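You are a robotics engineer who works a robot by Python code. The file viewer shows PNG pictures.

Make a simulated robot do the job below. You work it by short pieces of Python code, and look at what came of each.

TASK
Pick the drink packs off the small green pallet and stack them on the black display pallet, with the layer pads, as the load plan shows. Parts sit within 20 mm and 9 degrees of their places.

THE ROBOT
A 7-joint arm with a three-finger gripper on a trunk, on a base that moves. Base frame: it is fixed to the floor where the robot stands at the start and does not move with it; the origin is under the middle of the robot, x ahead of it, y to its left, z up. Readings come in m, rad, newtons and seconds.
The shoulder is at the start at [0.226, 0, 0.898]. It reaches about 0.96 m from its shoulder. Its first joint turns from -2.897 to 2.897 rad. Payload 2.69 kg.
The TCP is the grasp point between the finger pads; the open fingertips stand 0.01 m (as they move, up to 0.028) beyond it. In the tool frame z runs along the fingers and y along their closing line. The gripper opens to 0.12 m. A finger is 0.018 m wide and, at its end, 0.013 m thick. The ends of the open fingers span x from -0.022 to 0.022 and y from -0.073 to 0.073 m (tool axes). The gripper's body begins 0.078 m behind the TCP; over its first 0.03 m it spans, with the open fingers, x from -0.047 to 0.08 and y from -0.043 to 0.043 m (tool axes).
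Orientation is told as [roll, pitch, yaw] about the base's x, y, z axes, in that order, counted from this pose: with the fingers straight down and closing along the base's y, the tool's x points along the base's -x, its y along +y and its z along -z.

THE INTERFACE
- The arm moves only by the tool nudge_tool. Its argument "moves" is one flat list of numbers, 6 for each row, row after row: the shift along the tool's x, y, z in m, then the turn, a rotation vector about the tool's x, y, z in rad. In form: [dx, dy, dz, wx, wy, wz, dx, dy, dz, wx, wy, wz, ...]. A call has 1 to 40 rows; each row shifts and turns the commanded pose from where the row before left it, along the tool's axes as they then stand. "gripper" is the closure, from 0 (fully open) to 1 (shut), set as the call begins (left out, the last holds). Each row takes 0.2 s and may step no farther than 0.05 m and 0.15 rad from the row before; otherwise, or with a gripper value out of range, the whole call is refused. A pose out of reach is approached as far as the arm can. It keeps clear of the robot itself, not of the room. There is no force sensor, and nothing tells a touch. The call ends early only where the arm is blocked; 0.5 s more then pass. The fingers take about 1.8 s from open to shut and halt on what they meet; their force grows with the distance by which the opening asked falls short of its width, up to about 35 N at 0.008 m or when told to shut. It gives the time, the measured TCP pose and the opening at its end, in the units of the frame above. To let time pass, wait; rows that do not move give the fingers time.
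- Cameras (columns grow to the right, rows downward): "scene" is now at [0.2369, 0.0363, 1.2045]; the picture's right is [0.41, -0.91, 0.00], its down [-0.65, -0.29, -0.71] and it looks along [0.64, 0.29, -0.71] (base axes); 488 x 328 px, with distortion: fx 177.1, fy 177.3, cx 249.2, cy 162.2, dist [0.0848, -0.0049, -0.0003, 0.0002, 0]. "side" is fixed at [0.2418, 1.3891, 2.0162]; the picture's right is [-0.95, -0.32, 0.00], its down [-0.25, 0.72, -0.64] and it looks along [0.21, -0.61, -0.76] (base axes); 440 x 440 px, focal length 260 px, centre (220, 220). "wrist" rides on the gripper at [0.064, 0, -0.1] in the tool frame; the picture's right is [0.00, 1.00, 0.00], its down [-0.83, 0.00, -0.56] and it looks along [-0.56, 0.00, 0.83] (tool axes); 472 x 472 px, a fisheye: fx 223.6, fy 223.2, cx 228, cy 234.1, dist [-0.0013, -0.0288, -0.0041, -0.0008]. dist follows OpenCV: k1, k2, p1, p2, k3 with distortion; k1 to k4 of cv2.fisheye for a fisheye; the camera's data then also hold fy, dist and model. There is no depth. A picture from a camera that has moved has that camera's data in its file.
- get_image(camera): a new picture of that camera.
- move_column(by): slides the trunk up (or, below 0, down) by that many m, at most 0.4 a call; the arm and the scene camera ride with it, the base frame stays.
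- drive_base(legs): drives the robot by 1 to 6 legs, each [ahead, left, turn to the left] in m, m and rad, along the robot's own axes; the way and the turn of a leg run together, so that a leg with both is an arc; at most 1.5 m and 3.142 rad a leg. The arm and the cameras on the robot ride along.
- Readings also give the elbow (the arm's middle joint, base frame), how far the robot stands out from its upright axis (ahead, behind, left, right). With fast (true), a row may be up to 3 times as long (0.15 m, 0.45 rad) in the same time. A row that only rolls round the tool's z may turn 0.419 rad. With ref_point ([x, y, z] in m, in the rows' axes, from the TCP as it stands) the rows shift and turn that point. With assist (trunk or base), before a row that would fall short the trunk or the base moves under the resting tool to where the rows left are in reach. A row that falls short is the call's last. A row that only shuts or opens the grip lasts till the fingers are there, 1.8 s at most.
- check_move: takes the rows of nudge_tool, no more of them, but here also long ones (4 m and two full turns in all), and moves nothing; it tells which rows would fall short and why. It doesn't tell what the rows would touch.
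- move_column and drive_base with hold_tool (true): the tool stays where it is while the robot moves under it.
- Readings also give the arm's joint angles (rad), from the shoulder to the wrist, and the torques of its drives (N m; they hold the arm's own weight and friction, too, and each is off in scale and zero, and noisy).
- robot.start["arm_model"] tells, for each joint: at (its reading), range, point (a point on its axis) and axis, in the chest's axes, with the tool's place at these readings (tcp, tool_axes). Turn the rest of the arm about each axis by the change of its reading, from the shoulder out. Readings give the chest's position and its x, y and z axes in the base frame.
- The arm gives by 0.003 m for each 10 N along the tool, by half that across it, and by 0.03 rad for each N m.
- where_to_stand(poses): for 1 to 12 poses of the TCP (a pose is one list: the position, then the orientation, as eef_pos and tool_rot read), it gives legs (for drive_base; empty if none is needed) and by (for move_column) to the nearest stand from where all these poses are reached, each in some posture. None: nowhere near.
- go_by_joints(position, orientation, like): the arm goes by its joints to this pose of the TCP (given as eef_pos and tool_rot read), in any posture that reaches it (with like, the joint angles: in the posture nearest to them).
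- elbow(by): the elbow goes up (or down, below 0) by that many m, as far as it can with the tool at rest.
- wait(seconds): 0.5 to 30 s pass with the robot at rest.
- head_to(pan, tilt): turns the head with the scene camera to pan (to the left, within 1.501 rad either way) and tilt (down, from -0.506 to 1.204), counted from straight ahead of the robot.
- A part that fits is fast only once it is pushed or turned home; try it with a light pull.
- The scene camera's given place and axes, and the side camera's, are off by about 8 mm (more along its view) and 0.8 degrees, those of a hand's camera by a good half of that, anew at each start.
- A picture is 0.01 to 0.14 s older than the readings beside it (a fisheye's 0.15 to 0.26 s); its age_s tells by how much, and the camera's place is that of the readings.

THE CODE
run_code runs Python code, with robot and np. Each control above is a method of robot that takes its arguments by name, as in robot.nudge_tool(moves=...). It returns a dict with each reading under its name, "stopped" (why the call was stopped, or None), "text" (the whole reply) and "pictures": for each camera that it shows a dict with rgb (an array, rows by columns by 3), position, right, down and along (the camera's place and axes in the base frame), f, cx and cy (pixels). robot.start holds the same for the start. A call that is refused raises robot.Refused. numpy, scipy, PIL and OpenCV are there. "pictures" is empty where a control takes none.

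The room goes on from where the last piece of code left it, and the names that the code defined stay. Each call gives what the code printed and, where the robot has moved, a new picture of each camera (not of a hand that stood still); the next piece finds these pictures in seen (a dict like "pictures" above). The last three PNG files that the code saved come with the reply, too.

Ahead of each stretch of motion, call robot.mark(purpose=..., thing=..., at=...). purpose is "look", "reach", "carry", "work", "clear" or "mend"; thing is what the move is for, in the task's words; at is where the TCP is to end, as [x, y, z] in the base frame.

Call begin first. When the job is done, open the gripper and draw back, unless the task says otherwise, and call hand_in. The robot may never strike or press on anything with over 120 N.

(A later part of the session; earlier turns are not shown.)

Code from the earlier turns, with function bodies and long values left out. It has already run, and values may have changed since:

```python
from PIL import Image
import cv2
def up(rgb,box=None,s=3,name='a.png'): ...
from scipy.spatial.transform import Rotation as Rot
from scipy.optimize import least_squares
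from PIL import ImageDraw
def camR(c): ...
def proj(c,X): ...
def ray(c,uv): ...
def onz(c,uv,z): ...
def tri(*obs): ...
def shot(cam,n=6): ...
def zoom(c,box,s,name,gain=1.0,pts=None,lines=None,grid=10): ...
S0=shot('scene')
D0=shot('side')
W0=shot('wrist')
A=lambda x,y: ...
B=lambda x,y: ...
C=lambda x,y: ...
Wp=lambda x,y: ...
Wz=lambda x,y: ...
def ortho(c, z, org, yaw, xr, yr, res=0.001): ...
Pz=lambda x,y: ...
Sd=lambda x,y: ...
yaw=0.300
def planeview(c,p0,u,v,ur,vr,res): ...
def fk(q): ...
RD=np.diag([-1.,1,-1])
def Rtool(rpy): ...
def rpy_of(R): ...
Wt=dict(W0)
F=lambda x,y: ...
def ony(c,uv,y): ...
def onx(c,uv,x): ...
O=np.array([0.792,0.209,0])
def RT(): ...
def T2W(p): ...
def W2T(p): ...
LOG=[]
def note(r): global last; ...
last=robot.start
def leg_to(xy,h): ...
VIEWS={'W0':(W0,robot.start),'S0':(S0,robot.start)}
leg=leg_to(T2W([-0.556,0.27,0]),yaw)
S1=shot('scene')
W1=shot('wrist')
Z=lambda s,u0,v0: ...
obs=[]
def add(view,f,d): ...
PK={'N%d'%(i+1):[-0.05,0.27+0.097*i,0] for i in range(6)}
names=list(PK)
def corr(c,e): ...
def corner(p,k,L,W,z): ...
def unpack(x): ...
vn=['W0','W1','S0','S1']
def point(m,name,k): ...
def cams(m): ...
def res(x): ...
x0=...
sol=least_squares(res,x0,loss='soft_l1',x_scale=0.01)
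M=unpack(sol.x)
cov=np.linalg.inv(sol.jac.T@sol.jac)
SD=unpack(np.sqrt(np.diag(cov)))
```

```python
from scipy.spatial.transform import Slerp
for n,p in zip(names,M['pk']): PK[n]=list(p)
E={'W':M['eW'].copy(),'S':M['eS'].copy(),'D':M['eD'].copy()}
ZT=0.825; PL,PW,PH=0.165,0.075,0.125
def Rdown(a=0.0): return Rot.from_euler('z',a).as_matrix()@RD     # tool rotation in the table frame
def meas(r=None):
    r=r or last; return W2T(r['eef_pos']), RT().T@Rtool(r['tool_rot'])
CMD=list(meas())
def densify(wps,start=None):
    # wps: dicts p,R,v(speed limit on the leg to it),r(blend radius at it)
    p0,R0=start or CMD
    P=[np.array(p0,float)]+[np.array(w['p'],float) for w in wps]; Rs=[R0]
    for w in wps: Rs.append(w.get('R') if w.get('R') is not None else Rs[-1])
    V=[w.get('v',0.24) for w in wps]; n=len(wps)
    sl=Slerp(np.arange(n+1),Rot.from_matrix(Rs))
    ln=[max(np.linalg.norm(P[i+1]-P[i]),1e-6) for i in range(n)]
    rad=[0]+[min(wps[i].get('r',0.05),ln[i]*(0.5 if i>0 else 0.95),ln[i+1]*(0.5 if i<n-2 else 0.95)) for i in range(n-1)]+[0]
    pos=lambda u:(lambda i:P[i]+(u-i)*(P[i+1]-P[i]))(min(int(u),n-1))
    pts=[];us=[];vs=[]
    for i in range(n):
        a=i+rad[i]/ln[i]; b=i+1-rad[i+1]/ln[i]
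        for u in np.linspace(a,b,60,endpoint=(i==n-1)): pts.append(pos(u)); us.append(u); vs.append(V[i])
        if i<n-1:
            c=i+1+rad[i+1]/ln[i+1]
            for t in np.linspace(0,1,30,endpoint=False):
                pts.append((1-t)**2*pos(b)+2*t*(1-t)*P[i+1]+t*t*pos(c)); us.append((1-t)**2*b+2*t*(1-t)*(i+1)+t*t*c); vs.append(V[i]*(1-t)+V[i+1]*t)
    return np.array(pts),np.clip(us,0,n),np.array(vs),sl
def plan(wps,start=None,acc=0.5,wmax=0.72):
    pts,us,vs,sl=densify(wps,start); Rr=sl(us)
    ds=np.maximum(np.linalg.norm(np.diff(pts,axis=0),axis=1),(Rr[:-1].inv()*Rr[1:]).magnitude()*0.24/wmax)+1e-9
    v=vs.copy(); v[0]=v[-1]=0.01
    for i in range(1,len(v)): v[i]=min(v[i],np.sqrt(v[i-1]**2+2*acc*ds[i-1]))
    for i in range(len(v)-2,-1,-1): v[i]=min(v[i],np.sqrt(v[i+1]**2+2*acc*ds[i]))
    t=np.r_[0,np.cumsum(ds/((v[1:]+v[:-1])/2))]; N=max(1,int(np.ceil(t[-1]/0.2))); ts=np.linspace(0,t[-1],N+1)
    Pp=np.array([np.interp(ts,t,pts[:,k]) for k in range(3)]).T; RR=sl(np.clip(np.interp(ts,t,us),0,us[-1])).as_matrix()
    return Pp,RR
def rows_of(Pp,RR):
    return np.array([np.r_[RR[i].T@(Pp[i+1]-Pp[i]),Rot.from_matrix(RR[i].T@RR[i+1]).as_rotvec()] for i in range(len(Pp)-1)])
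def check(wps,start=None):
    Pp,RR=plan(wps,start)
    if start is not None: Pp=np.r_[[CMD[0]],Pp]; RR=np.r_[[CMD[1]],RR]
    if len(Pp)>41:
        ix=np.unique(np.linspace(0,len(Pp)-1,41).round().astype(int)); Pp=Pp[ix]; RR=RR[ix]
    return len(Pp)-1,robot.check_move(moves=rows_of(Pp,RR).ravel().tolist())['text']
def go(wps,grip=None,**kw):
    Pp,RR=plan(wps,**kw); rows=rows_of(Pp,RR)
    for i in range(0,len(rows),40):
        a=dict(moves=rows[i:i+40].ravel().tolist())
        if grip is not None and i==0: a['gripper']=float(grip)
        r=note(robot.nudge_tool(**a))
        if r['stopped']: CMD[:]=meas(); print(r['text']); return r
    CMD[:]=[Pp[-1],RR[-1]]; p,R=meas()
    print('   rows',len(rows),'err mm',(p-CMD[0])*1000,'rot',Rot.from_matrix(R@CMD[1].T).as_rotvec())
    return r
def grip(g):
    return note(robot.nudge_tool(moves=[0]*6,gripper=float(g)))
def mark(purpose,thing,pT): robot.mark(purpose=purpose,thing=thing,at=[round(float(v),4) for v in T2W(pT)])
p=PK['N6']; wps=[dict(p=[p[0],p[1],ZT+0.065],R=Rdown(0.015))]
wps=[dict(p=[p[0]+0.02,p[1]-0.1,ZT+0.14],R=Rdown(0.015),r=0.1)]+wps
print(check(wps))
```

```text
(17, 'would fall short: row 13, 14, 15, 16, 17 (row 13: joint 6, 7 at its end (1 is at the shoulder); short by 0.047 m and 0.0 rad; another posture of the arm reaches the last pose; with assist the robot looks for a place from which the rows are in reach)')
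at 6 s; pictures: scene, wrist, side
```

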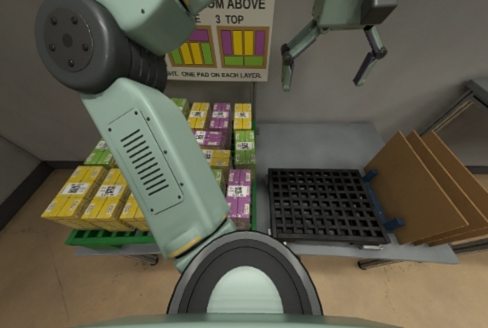

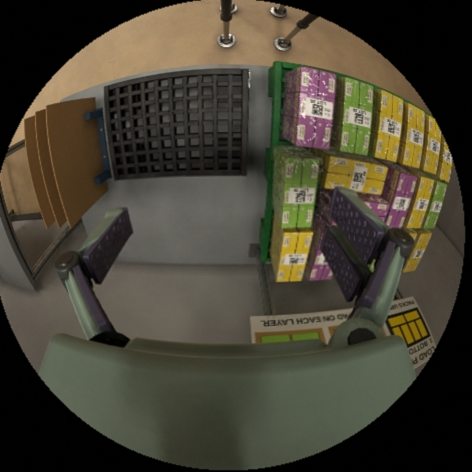

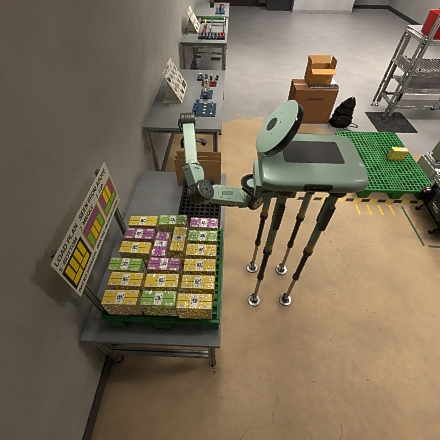

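```python
p=PK['N6']
w0=[dict(p=[0.0,0.45,1.06],R=Rdown(1.6),r=0.15),dict(p=[p[0],p[1]-0.03,ZT+0.13],R=Rdown(np.pi+0.015),r=0.08),dict(p=[p[0],p[1],ZT+0.065])]
print(check(w0))
def chk_coarse(pts):
    Pp=np.array([CMD[0]]+[q[0] for q in pts],float); RR=np.array([CMD[1]]+[q[1] if np.ndim(q[1]) else Rdown(q[1]) for q in pts])
    try: return robot.check_move(moves=rows_of(Pp,RR).ravel().tolist())['text']
    except robot.Refused as e: return str(e)
pre=[([0,0.45,1.06],1.6)]
pi=np.pi
for s,a in (('N6',pi),('N3',pi),('F1',pi),('Ma',pi/2),('M5',pi)):
  for d,b in (([0.04,-0.155],pi),([0.04,0.13],pi),([-0.1,-0.1],pi/2),([-0.1,0.08],pi/2)):
    q=PK[s]
    print(s,d,chk_coarse(pre+[([q[0],q[1],.89],a),([q[0],q[1],.813],a),([q[0],q[1],.955],a),(d+[.955],b),(d+[.766],b)]))
```

```text
(26, 'every row is in reach')
N6 [0.04, -0.155] every row is in reach
N6 [0.04, 0.13] every row is in reach
N6 [-0.1, -0.1] every row is in reach
N6 [-0.1, 0.08] every row is in reach
N3 [0.04, -0.155] every row is in reach
N3 [0.04, 0.13] every row is in reach
N3 [-0.1, -0.1] every row is in reach
N3 [-0.1, 0.08] every row is in reach
F1 [0.04, -0.155] every row is in reach
F1 [0.04, 0.13] every row is in reach
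F1 [-0.1, -0.1] every row is in reach
F1 [-0.1, 0.08] every row is in reach
Ma [0.04, -0.155] every row is in reach
Ma [0.04, 0.13] every row is in reach
Ma [-0.1, -0.1] every row is in reach
Ma [-0.1, 0.08] every row is in reach
M5 [0.04, -0.155] every row is in reach
M5 [0.04, 0.13] every row is in reach
M5 [-0.1, -0.1] every row is in reach
M5 [-0.1, 0.08] every row is in reach
at 6 s; pictures: scene, wrist, side
```

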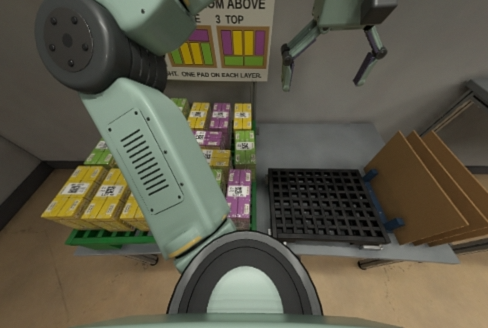

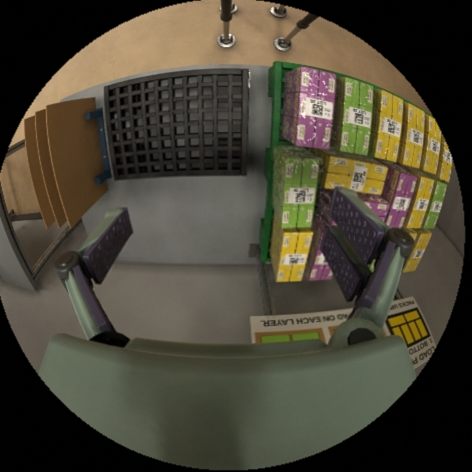

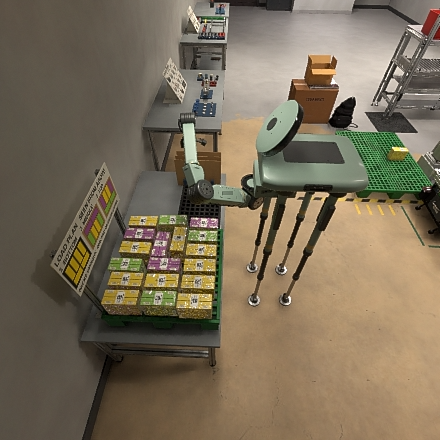

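```python
p=PK['N6']
mark('reach','yellow drink pack',[p[0],p[1],ZT-0.012])
go(w0,grip=0.30)
W2=shot('wrist'); S2=shot('scene'); VIEWS['W2']=(W2,last); VIEWS['S2']=(S2,last)
zoom(W2,(0,0,472,400),3,'a.png',1.2,grid=20)
```

```text
t 12.0 T [-0.0556  0.7853  0.8897] rpy [ 0.    -0.004 -3.127] gap 0.0844 stopped None
   q [-1.808, 1.787, 1.559, 1.431, 1.361, 1.616, 0.36] elbowT [-0.3751  0.6184  1.1008] chest z 1.0229 base [0.1837, 0.3058, 0.301]
   rows 26 err mm [-0.0237 -1.8611 -0.3   ] rot [-0.0001  0.004  -0.0004]
at 12 s; pictures: scene, wrist, side, a.png
```

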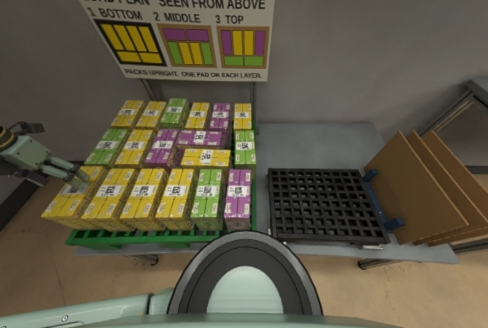

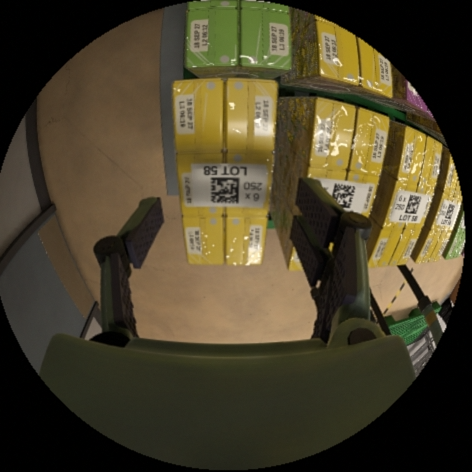

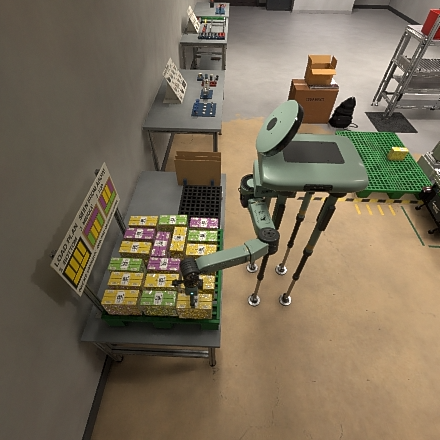

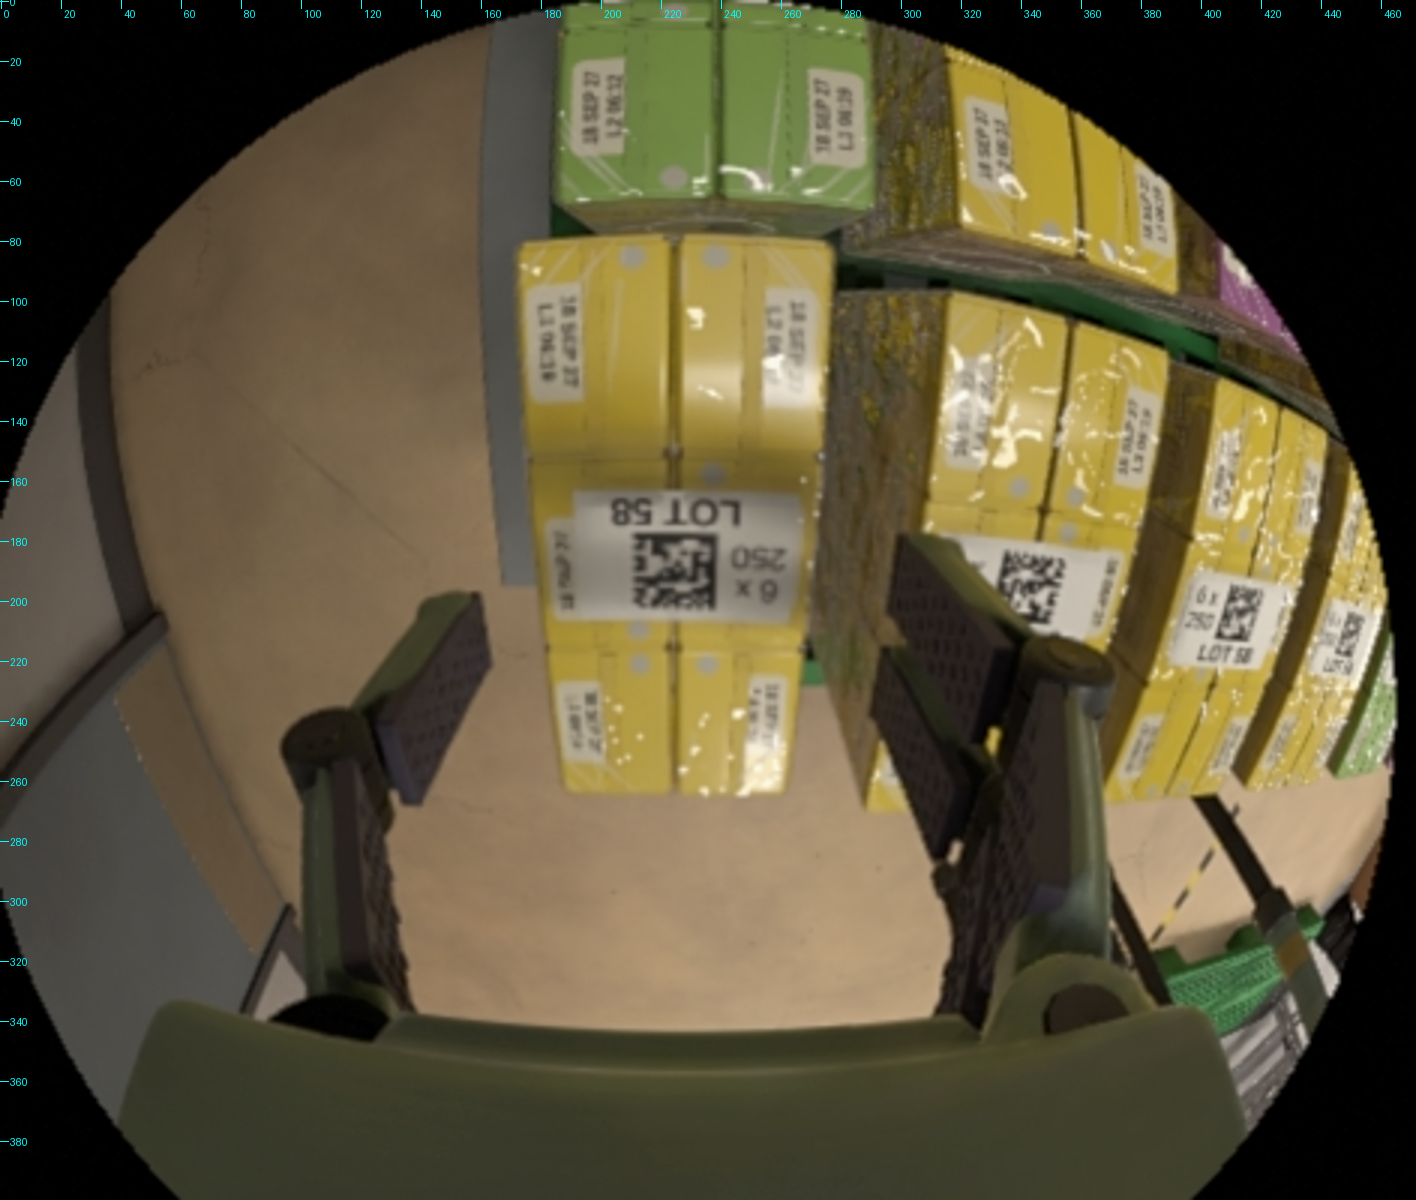

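```python
G=Z(3,0,0)
add('W2',G,dict(N6=dict(fl=(516,242),fr=(836,236),nr=(787,796),nl=(565,793)),N5=dict(fl=(949,290),fr=(1170,348),nl=(867,810)),M6=dict(nl=(553,204),nr=(876,203)),M5=dict(nl=(958,229),nr=(1178,294)),N4=dict(fl=(1216,375),fr=(1328,431),nl=(1108,804),nr=(1195,797))))
vn=['W0','W1','S0','S1','W2','S2']
x0=np.r_[sol.x,np.zeros(12)]
sol=least_squares(res,x0,loss='soft_l1',x_scale=0.01); M=unpack(sol.x)
cov=np.linalg.inv(sol.jac.T@sol.jac); SD=unpack(np.sqrt(np.diag(cov)))
for k in M:
    if k!='pk': print(k,M[k],'+-',SD[k] if k not in('ev','pp') else '')
for n,p in zip(names,M['pk']): print(n,p)
for n,p in zip(names,M['pk']): PK[n]=list(p)
E={'W':M['eW'].copy(),'S':M['eS'].copy(),'D':M['eD'].copy()}
cw=corr(Wt,E['W'])
print(ony(cw,[G(478,594),G(493,664),G(420,804)],-0.0422),ony(cw,[G(900,535),G(887,610),G(883,648),G(872,712)],0.0422))
print(ony(cw,[F(330,146),F(353,237)],-0.06),ony(cw,[F(1118,68),F(1097,170),F(1087,213),F(1062,300)],0.06))
def topview(c,z,xr,yr,res=0.0005,rects=(),name=None,gain=1.0,tick=0.02):
    a=ortho(c,z,O[:2],yaw,xr,yr,res); a=(255*(a/255.)**(1/gain)).astype(np.uint8); im=Image.fromarray(a); d=ImageDraw.Draw(im)
    T=lambda x,y:((yr[1]-y)/res,(xr[1]-x)/res)
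    for x in np.arange(np.ceil(xr[0]/tick)*tick,xr[1],tick): v=T(x,0)[1]; d.line([0,v,6,v],fill='cyan'); d.text((8,v-5),'%d'%round(x*1000),fill='cyan')
    for y in np.arange(np.ceil(yr[0]/tick)*tick,yr[1],tick): u=T(0,y)[0]; d.line([u,0,u,6],fill='cyan'); d.text((u-8,8),'%d'%round(y*1000),fill='cyan')
    for p,L,W in rects:
        q=[T(*corner(p,k,L,W,0)[:2]) for k in('nl','nr','fr','fl','nl')]; d.line(q,fill='red',width=1)
    if name: im.save(name)
    return im
def dims(n): return (PW,PL) if n in('Ma','Mb') else (PL,PW)
allr=lambda:[(PK[n],)+dims(n) for n in PK]
topview(corr(W2,E['W']),M['z'],(-0.17,0.13),(0.52,0.86),0.0003,allr(),'a.png')
topview(corr(S2,E['S']),M['z'],(-0.17,0.43),(0.22,0.86),0.0006,allr(),'b.png')
```

```text
eW [ 0.0014  0.0027 -0.0002  0.0015 -0.0079  0.0041] +- [0.0004 0.0007 0.0007 0.0022 0.0021 0.0021]
eS [ 0.0033 -0.0099 -0.011   0.0041 -0.0034 -0.0062] +- [0.0019 0.0019 0.0015 0.0022 0.0022 0.002 ]
eD [-0.0021  0.0011 -0.0027  0.0029  0.0108 -0.0124] +- [0.0053 0.0047 0.0039 0.0028 0.0034 0.0034]
L 0.16382144414544025 +- 0.00046590064811391133
W 0.07369206633976247 +- 0.00033017135373371976
z 0.8271544487286193 +- 0.0013592600319624443
bp [-0.0085 -0.0118 -0.0029  0.2971  0.3979  0.6538] +- [0.0016 0.0012 0.0033 0.0015 0.0016 0.0021]
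pad [0.348  0.2606 0.8251] +- [0.0013 0.0016 0.0017]
tab [-0.1888 -0.482   0.5528] +- [0.0025 0.003  0.0039]
gp [-0.1783  0.8396 -0.1772  0.2445  0.7007] +- [0.0023 0.0033 0.0016 0.0015 0.0029]
pp [[ 0.0308 -0.2963  0.0042  0.019 ]
 [ 0.0308 -0.346   0.0069  0.0184]
 [ 0.0309 -0.4071  0.0031 -0.0194]] +- 
ev [[ 0.0002  0.0004 -0.0007  0.0002  0.0003  0.0006]
 [-0.      0.0001  0.0001 -0.0001 -0.0007 -0.0005]
 [-0.0004  0.0002 -0.0006  0.0002  0.0002  0.0003]
 [ 0.0005 -0.0003  0.0005 -0.0001 -0.0002 -0.0004]
 [ 0.0001 -0.0002  0.0009 -0.      0.0002  0.    ]
 [ 0.      0.      0.      0.      0.      0.    ]] +- 
N1 [-0.0643  0.3053 -0.0112]
N2 [-0.0637  0.4011  0.0122]
N3 [-0.0634  0.497   0.009 ]
N4 [-0.0635  0.5922  0.0234]
N5 [-0.0628  0.6872  0.0151]
N6 [-0.0553  0.7882  0.0125]
F1 [0.2977 0.304  0.0275]
F2 [0.2981 0.4004 0.0064]
F3 [0.2981 0.4942 0.001 ]
F4 [0.3251 0.6046 0.0096]
F5 [0.2992 0.6881 0.0092]
F6 [0.2997 0.7827 0.0286]
M1 [0.1226 0.2905 0.0492]
M4 [0.1239 0.5944 0.018 ]
M5 [0.1185 0.6889 0.0398]
M6 [0.1179 0.7826 0.0309]
Ma [ 0.0688  0.4261 -0.0097]
Mb [0.1627 0.4656 0.0061]
[[ 0.0091 -0.0422  0.0214]
 [-0.0089 -0.0422  0.0237]
 [-0.0063 -0.0422 -0.0251]] [[ 0.0218  0.0422  0.0217]
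 [ 0.0046  0.0422  0.0233]
 [-0.0038  0.0422  0.022 ]
 [-0.0204  0.0422  0.022 ]]
[[ 0.0083 -0.06    0.01  ]
 [-0.0087 -0.06    0.0102]] [[ 0.0214  0.06    0.0103]
 [ 0.0042  0.06    0.0099]
 [-0.0037  0.06    0.0098]
 [-0.0218  0.06    0.0104]]
at 12 s; pictures: a.png, b.png
```

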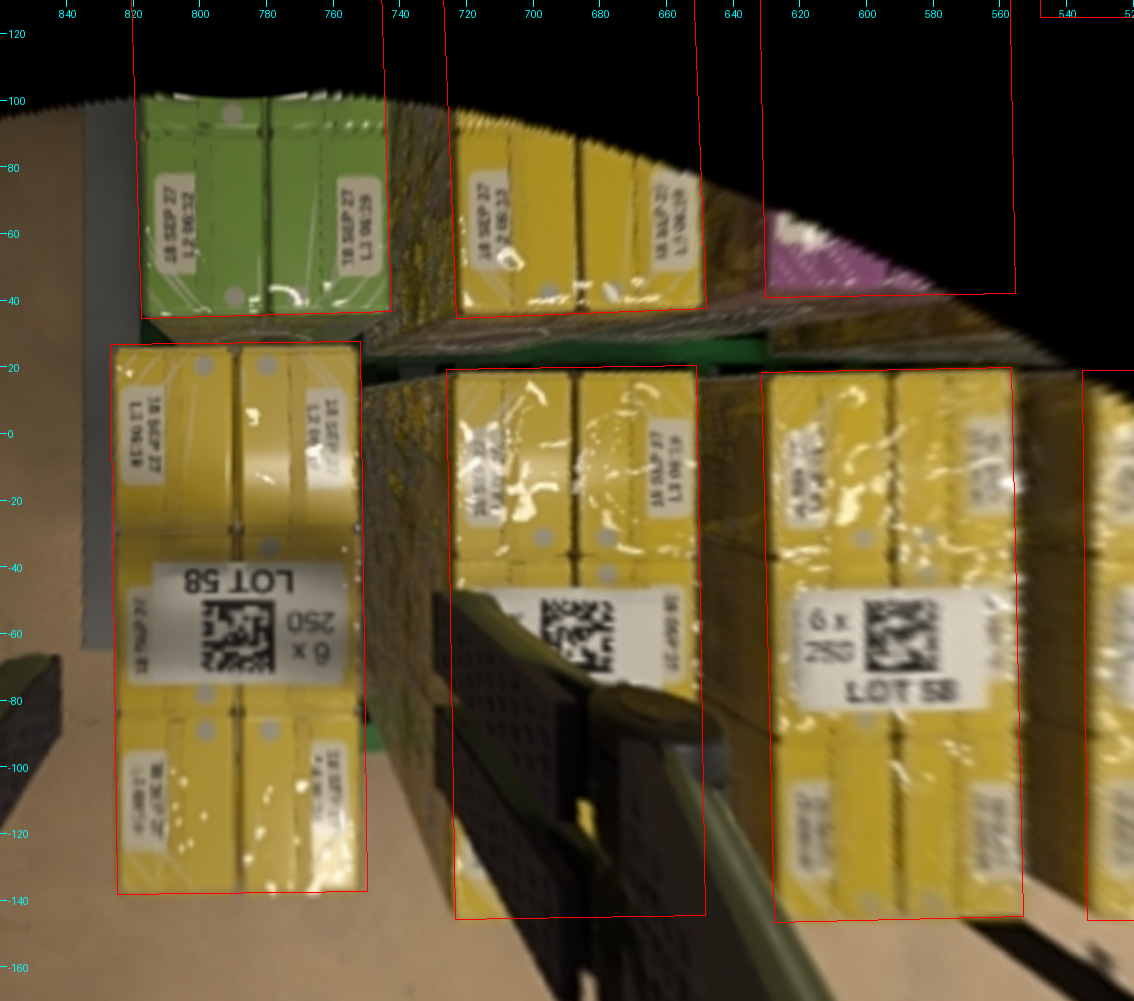

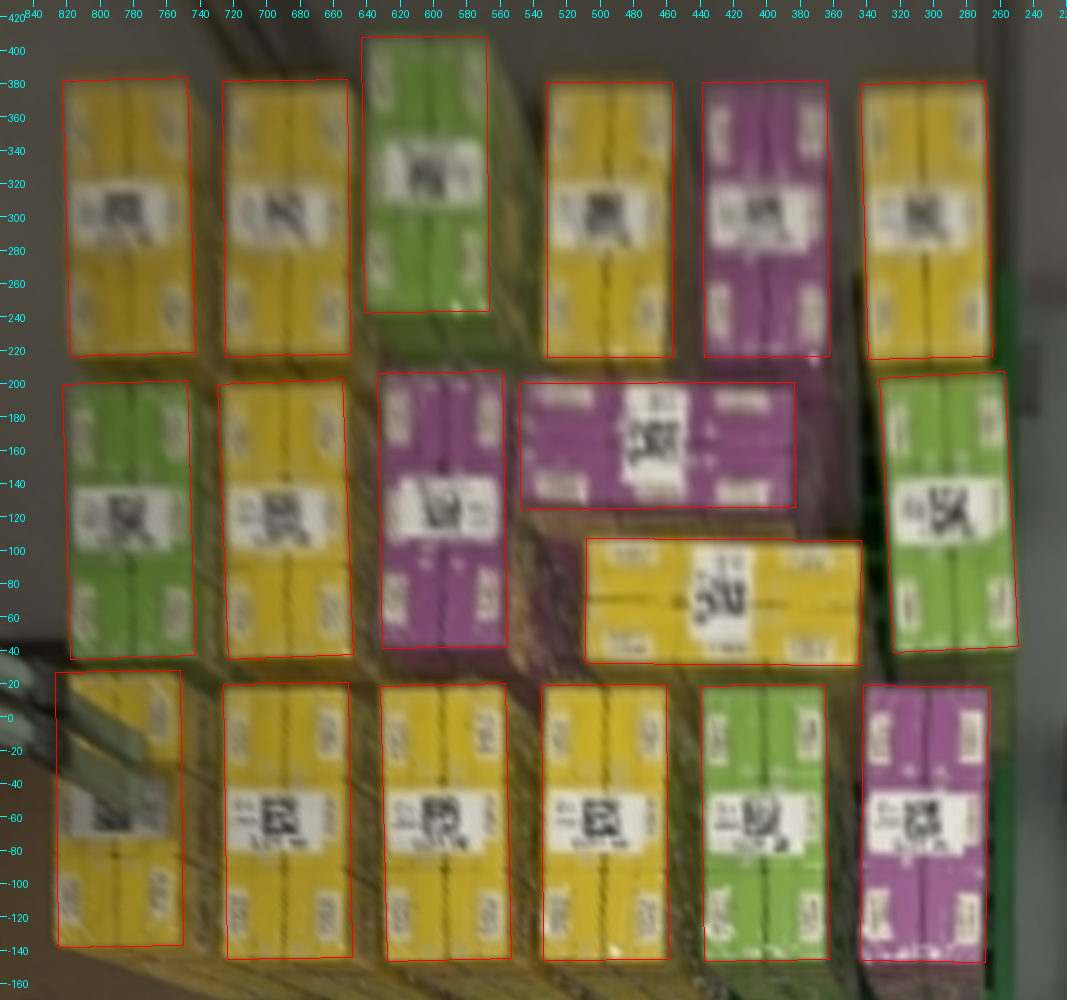

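```python
ZT=0.826; PL,PW=0.164,0.074; ZG=0.7007; ZB=0.6538; BP=np.array([-0.0085,-0.0118])
def sync(): CMD[:]=meas()
sync()
go([dict(p=[-0.0553,0.7882,ZT-0.010],R=Rdown(pi+0.009),v=0.10)])
Wa=shot('wrist',3)
grip(1.0)
Wb=shot('wrist',3)
print(last['joint torques'])
Image.fromarray(np.hstack([Wa['rgb'],Wb['rgb']])).resize((1416,708),Image.BICUBIC).save('a.png')
```

```text
t 13.4 T [-0.0556  0.7899  0.8151] rpy [ 0.     0.005 -3.129] gap 0.0844 stopped None
   q [-1.813, 1.693, 1.639, 1.461, 1.442, 1.513, 0.351] elbowT [-0.3776  0.6271  1.0655] chest z 1.0229 base [0.1837, 0.3058, 0.301]
   rows 5 err mm [-0.3464  1.7255 -0.9   ] rot [ 0.0001 -0.005   0.0036]
t 14.4 T [-0.0556  0.7904  0.8153] rpy [-0.002  0.005 -3.129] gap 0.075 stopped None
   q [-1.813, 1.695, 1.637, 1.461, 1.442, 1.511, 0.351] elbowT [-0.3776  0.6271  1.0655] chest z 1.0229 base [0.1837, 0.3057, 0.301]
[-0.12, 19.11, -10.52, -1.39, -0.36, 0.03, -0.04]
at 14 s; pictures: scene, wrist, side, a.png
```

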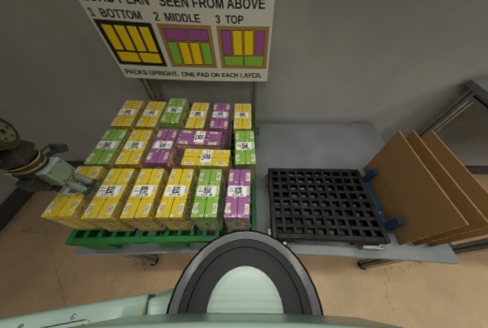

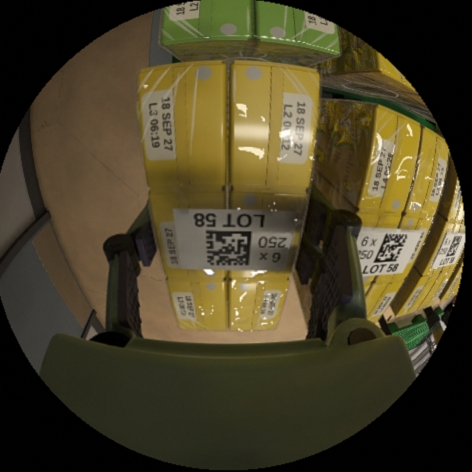

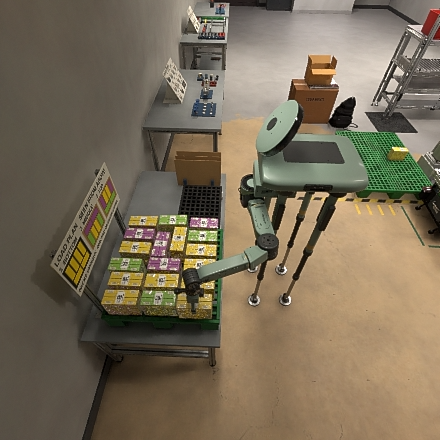

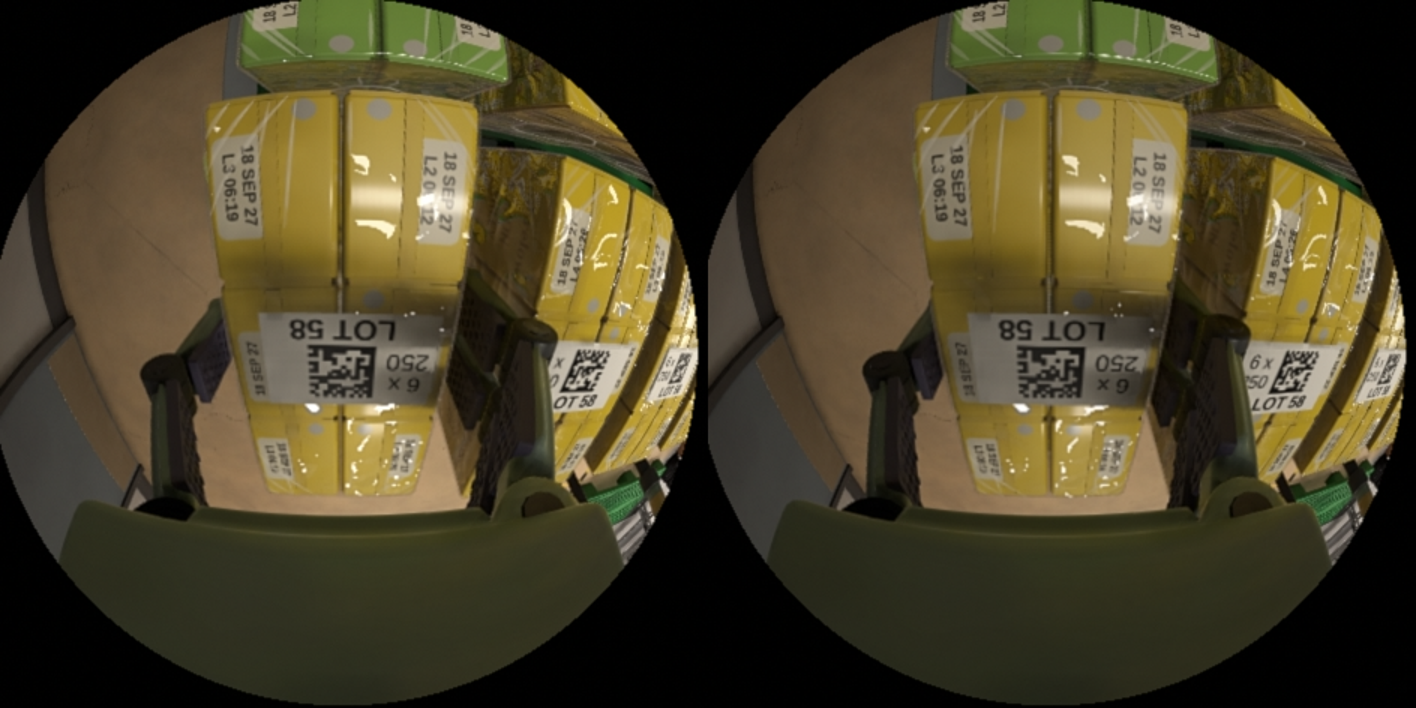

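```python
r=robot.get_image(camera='wrist'); print({k:v for k,v in r.items() if k!='pictures'})
def toolpose_from_cam(c):
    Rc=camR(c).T@camR(Wt); p=c['position']-Rc@Wt['position']; return W2T(p),RT().T@Rc
for c in (W2,Wa,Wb):
    p,R=toolpose_from_cam(c); print(p,rpy_of(R))
a=topview(corr(W2,E['W']),0.826,(-0.15,0.04),(0.735,0.845),0.0002,tick=0.01)
b=topview(corr(Wa,E['W']),0.826,(-0.15,0.04),(0.735,0.845),0.0002,tick=0.01)
Image.fromarray(np.hstack([np.array(a),np.array(b)])).save('a.png')
```

```text
{'stopped': None, 'text': 'taken', 'taken': ''}
[-0.0562  0.7857  0.8904] [-0.0017 -0.006  -3.1261]
[-0.0563  0.7889  0.8151] [-0.0002  0.0036 -3.1285]
[-0.0562  0.7894  0.8153] [-0.0017  0.0039 -3.1283]
at 14 s; pictures: a.png
```

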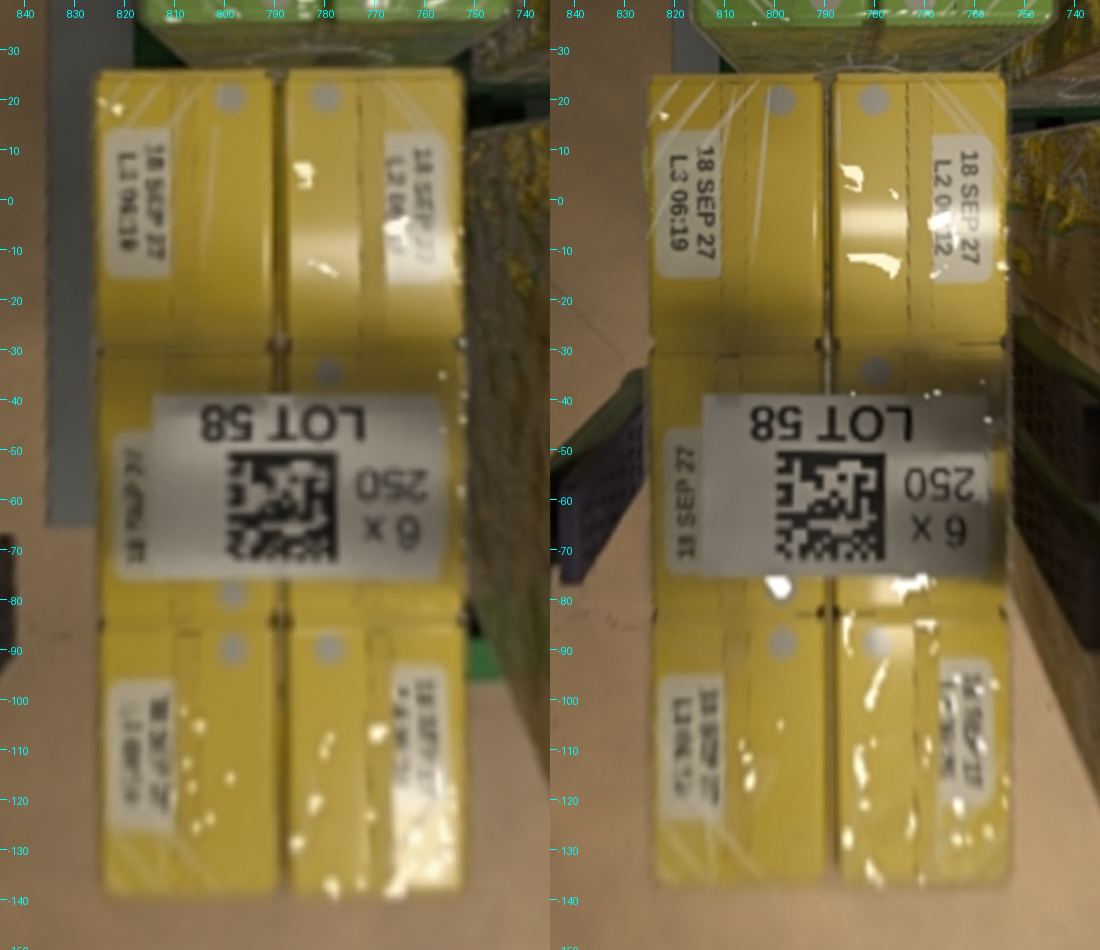

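```python
ZT=0.825; PL,PW=0.165,0.076
CMD[0]=CMD[0]+[0,0.0019,0]; CMD[1]=Rot.from_rotvec([0,-0.004,0.001]).as_matrix()@CMD[1]
VY=[-0.1425,-0.0475,0.0475,0.1425]
dst=np.r_[BP+[0.047,VY[0]],0.816-(ZG-ZB)]
p0=CMD[0].copy()
w=[dict(p=p0+[0,0,0.185],r=0.05,v=0.2),dict(p=[0.02,0.15,1.0],R=Rdown(pi),r=0.15),dict(p=dst+[0,0,0.09],r=0.06),dict(p=dst+[0,0,0.018],v=0.15)]
print(check(w))
mark('carry','yellow drink pack',dst)
go(w)
print(last['joint torques'])
W3=shot('wrist',3); S3=shot('scene',3)
zoom(S3,(230,60,488,270),5,'a.png',1.3)
```

```text
(29, 'every row is in reach')
t 21.4 T [ 0.04   -0.1553  0.789 ] rpy [ 0.     0.    -3.142] gap 0.075 stopped None
   q [0.098, 1.717, 1.716, 1.553, 1.421, 1.429, -1.627] elbowT [0.0283 0.2036 1.0702] chest z 1.0215 base [0.1836, 0.3058, 0.301]
   rows 29 err mm [ 1.5053 -0.9567  1.9   ] rot [ 0.      0.     -0.0004]
[0.67, 25.46, -17.52, -2.76, -0.17, 0.15, 0.0]
at 21 s; pictures: scene, wrist, side, a.png
```

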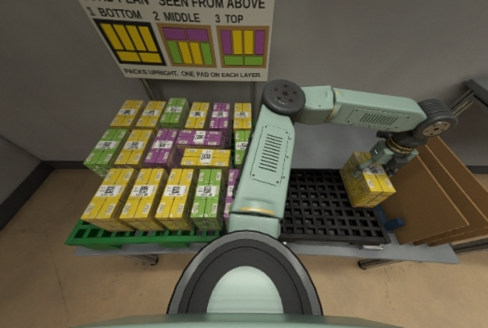

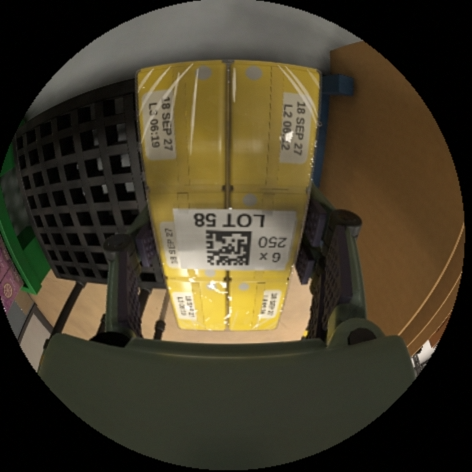

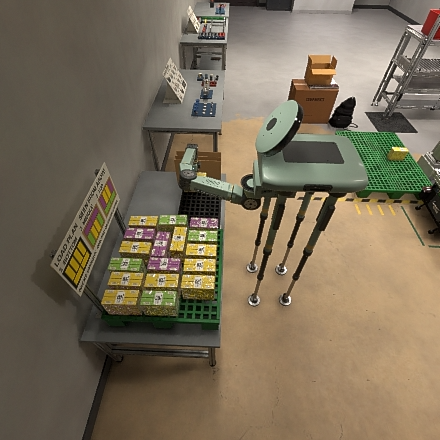

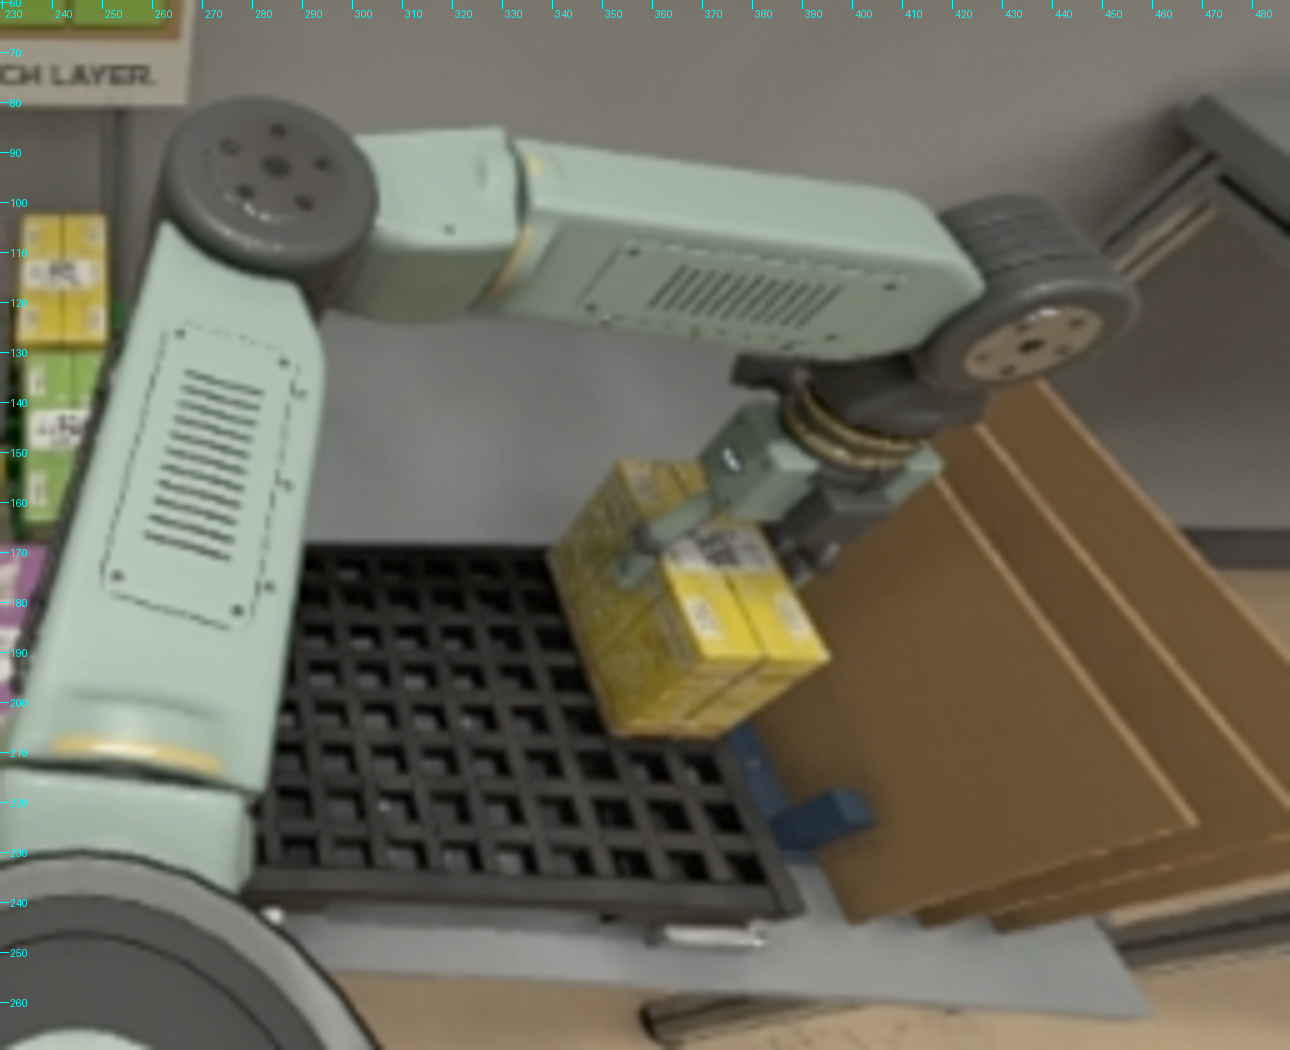

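```python
ims=[topview(corr(c,E[k]),ZB,(-0.2,0.2),(-0.26,0.24),0.0008,[([BP[0],BP[1],0],0.3,0.4)],gain=1.6,tick=0.05) for c,k in((W3,'W'),(W1,'W'),(S2,'S'),(W0,'W'))]
Image.fromarray(np.vstack([np.hstack([np.array(i) for i in ims[:2]]),np.hstack([np.array(i) for i in ims[2:]])])).save('a.png')
go([dict(p=dst+[0,0,-0.002],v=0.05)])
print(last['joint torques'])
```

```text
t 22.1 T [ 0.0381 -0.156   0.7747] rpy [-0.001  0.002 -3.143] gap 0.075 stopped None
   q [0.105, 1.7, 1.733, 1.55, 1.436, 1.414, -1.63] elbowT [0.0253 0.1989 1.0636] chest z 1.0226 base [0.1836, 0.3058, 0.301]
   rows 3 err mm [-0.4074 -1.7258  7.6   ] rot [ 0.001  -0.002  -0.0014]
[0.1, 18.76, -12.02, -2.69, 0.22, -0.75, 0.14]
at 22 s; pictures: scene, wrist, side, a.png
```

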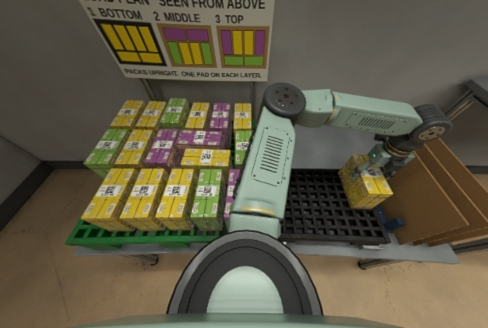

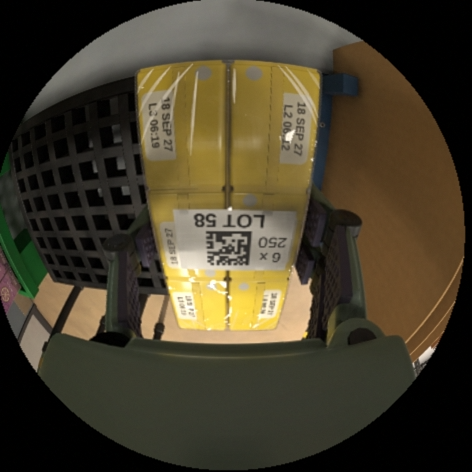

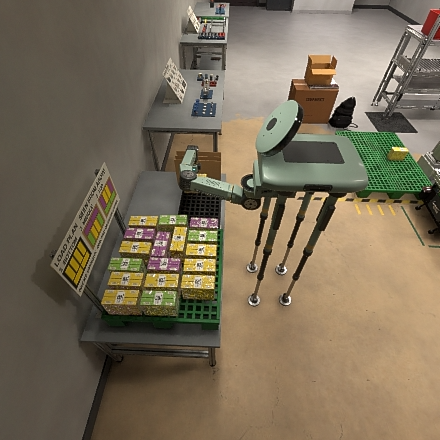

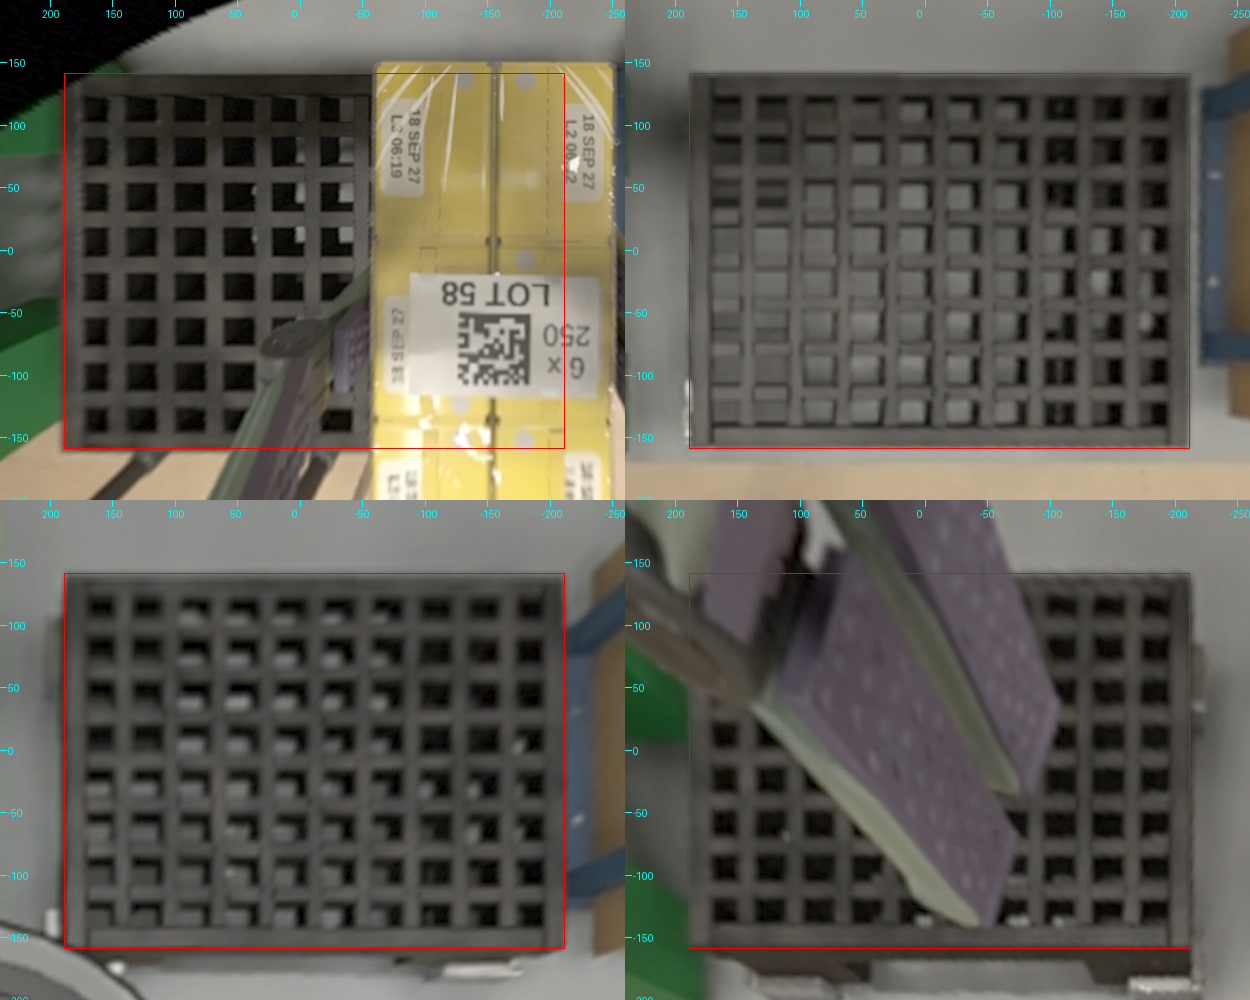

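```python
GO=0.31
mark('clear','yellow drink pack',CMD[0]); grip(GO)
W4=shot('wrist',3)
def reach(n,a,ztr=0.93,via=None,g=None,dz=0.065):
    p=PK[n]; p0=CMD[0].copy(); R=Rdown(a+p[2]); z1=max(p0[2]+0.10,ztr)
    w=[dict(p=[p0[0],p0[1],z1],r=min(0.09,z1-p0[2]-0.045),v=0.24)]
    if via: w+=via
    w+=[dict(p=[p[0],p[1],ZT+dz+0.045],R=R,r=0.04),dict(p=[p[0],p[1],ZT+dz])]
    c=check(w); 
    if 'every row' not in c[1]: print(c); return
    mark('reach',COL[n]+' drink pack',[p[0],p[1],ZT-0.010]); return go(w,grip=g)
COL={n:'yellow' for n in PK}
for n in('N1','F2','M4','Mb'): COL[n]='purple'
for n in('N2','M1','M6','F4'): COL[n]='green'
reach('N5',pi)
W5=shot('wrist',4); S5=shot('scene',4)
def fitpack(c,p,L,W,z,rng=0.005,res=0.0004):
    # edge fit in the pack's own frame; returns pose and the measured size
    p=np.array(p,float)
    img=cv2.GaussianBlur(c['rgb'].astype(np.float32),(0,0),0.5)
    def samp(pp,U,V):
        cs,sn=np.cos(pp[2]),np.sin(pp[2]); X=np.c_[pp[0]+cs*U.ravel()-sn*V.ravel(),pp[1]+sn*U.ravel()+cs*V.ravel(),np.full(U.size,z)]
        uv=proj(c,O+X@RT().T).astype(np.float32)
        return cv2.remap(img,uv[:,0].reshape(U.shape),uv[:,1].reshape(U.shape),cv2.INTER_CUBIC)
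    t=np.arange(-rng,rng+1e-9,res); rowsA=[];b=[]
    for ax,half,span,n in((0,L/2,W/2,int(W/0.008)),(1,W/2,L/2,int(L/0.008))):
        for sg in(-1,1):
            for s in np.linspace(-span+0.008,span-0.008,n):
                Tn,Sn=np.meshgrid(sg*(half+t),s+np.linspace(-.003,.003,7))
                a=np.median(samp(p,Tn,Sn) if ax==0 else samp(p,Sn,Tn),0)
                f=np.minimum(a[:,0]+a[:,1],380)/2-a[:,2] if True else 0
                g=np.linalg.norm(a[4:]-a[:-4],axis=1)*np.where((a[4:]-a[:-4])[:,:2].sum(1)<0,1,0.6); i=int(np.argmax(g)); 
                if i in(0,len(g)-1): continue
                d=t[i+2]+res*0.5*(g[i-1]-g[i+1])/(g[i-1]-2*g[i]+g[i+1]-1e-9)
                rowsA.append([sg,0,-sg*s,.5,0] if ax==0 else [0,sg,sg*s,0,.5]); b.append(d)
    Am=np.array(rowsA); b=np.array(b)
    s=least_squares(lambda x:np.r_[(Am@x-b),x[3:]*0.3],np.zeros(5),loss='cauchy',f_scale=0.0006,x_scale=[.001,.001,.01,.001,.001]); x=s.x
    cs,sn=np.cos(p[2]),np.sin(p[2])
    return np.array([p[0]+cs*x[0]-sn*x[1],p[1]+sn*x[0]+cs*x[1],p[2]+x[2]]),L+x[3],W+x[4],float(np.mean(np.abs(Am@x-b)<0.001))
def look(n,c,name='a.png'):
    c=corr(c,E['W']); L,W=dims(n); q=PK[n]
    for rng in(0.006,0.004): q,l,w,ok=fitpack(c,q,L,W,ZT-0.001,rng)
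    print(n,'old',np.array(PK[n]),'new',q,'size',round(l,4),round(w,4),'inliers',round(ok,2)); PK[n]=list(q)
    topview(c,ZT-0.001,(q[0]-0.115,q[0]+0.115),(q[1]-0.125,q[1]+0.125),0.0004,[(q,L,W)],name)
look('N5',W5)
```

```text
t 23.4 T [ 0.0376 -0.1552  0.7673] rpy [-0.001  0.    -3.143] gap 0.0828 stopped None
   q [0.105, 1.689, 1.744, 1.553, 1.445, 1.403, -1.632] elbowT [0.0246 0.2001 1.0595] chest z 1.0222 base [0.1837, 0.3058, 0.301]
t 28.6 T [-0.0639  0.6871  0.8903] rpy [ 0.004  0.    -3.127] gap 0.0828 stopped None
   q [-1.915, 1.702, 1.41, 1.803, 1.403, 1.695, 0.077] elbowT [-0.4167  0.6211  1.0756] chest z 1.0224 base [0.1837, 0.3058, 0.301]
   rows 24 err mm [-1.069  -0.1329  0.3   ] rot [-0.004  -0.0001 -0.0005]
N5 old [-0.0628  0.6872  0.0151] new [-0.063   0.6879  0.0012] size 0.162 0.0721 inliers 0.83
at 29 s; pictures: scene, wrist, side, a.png
```

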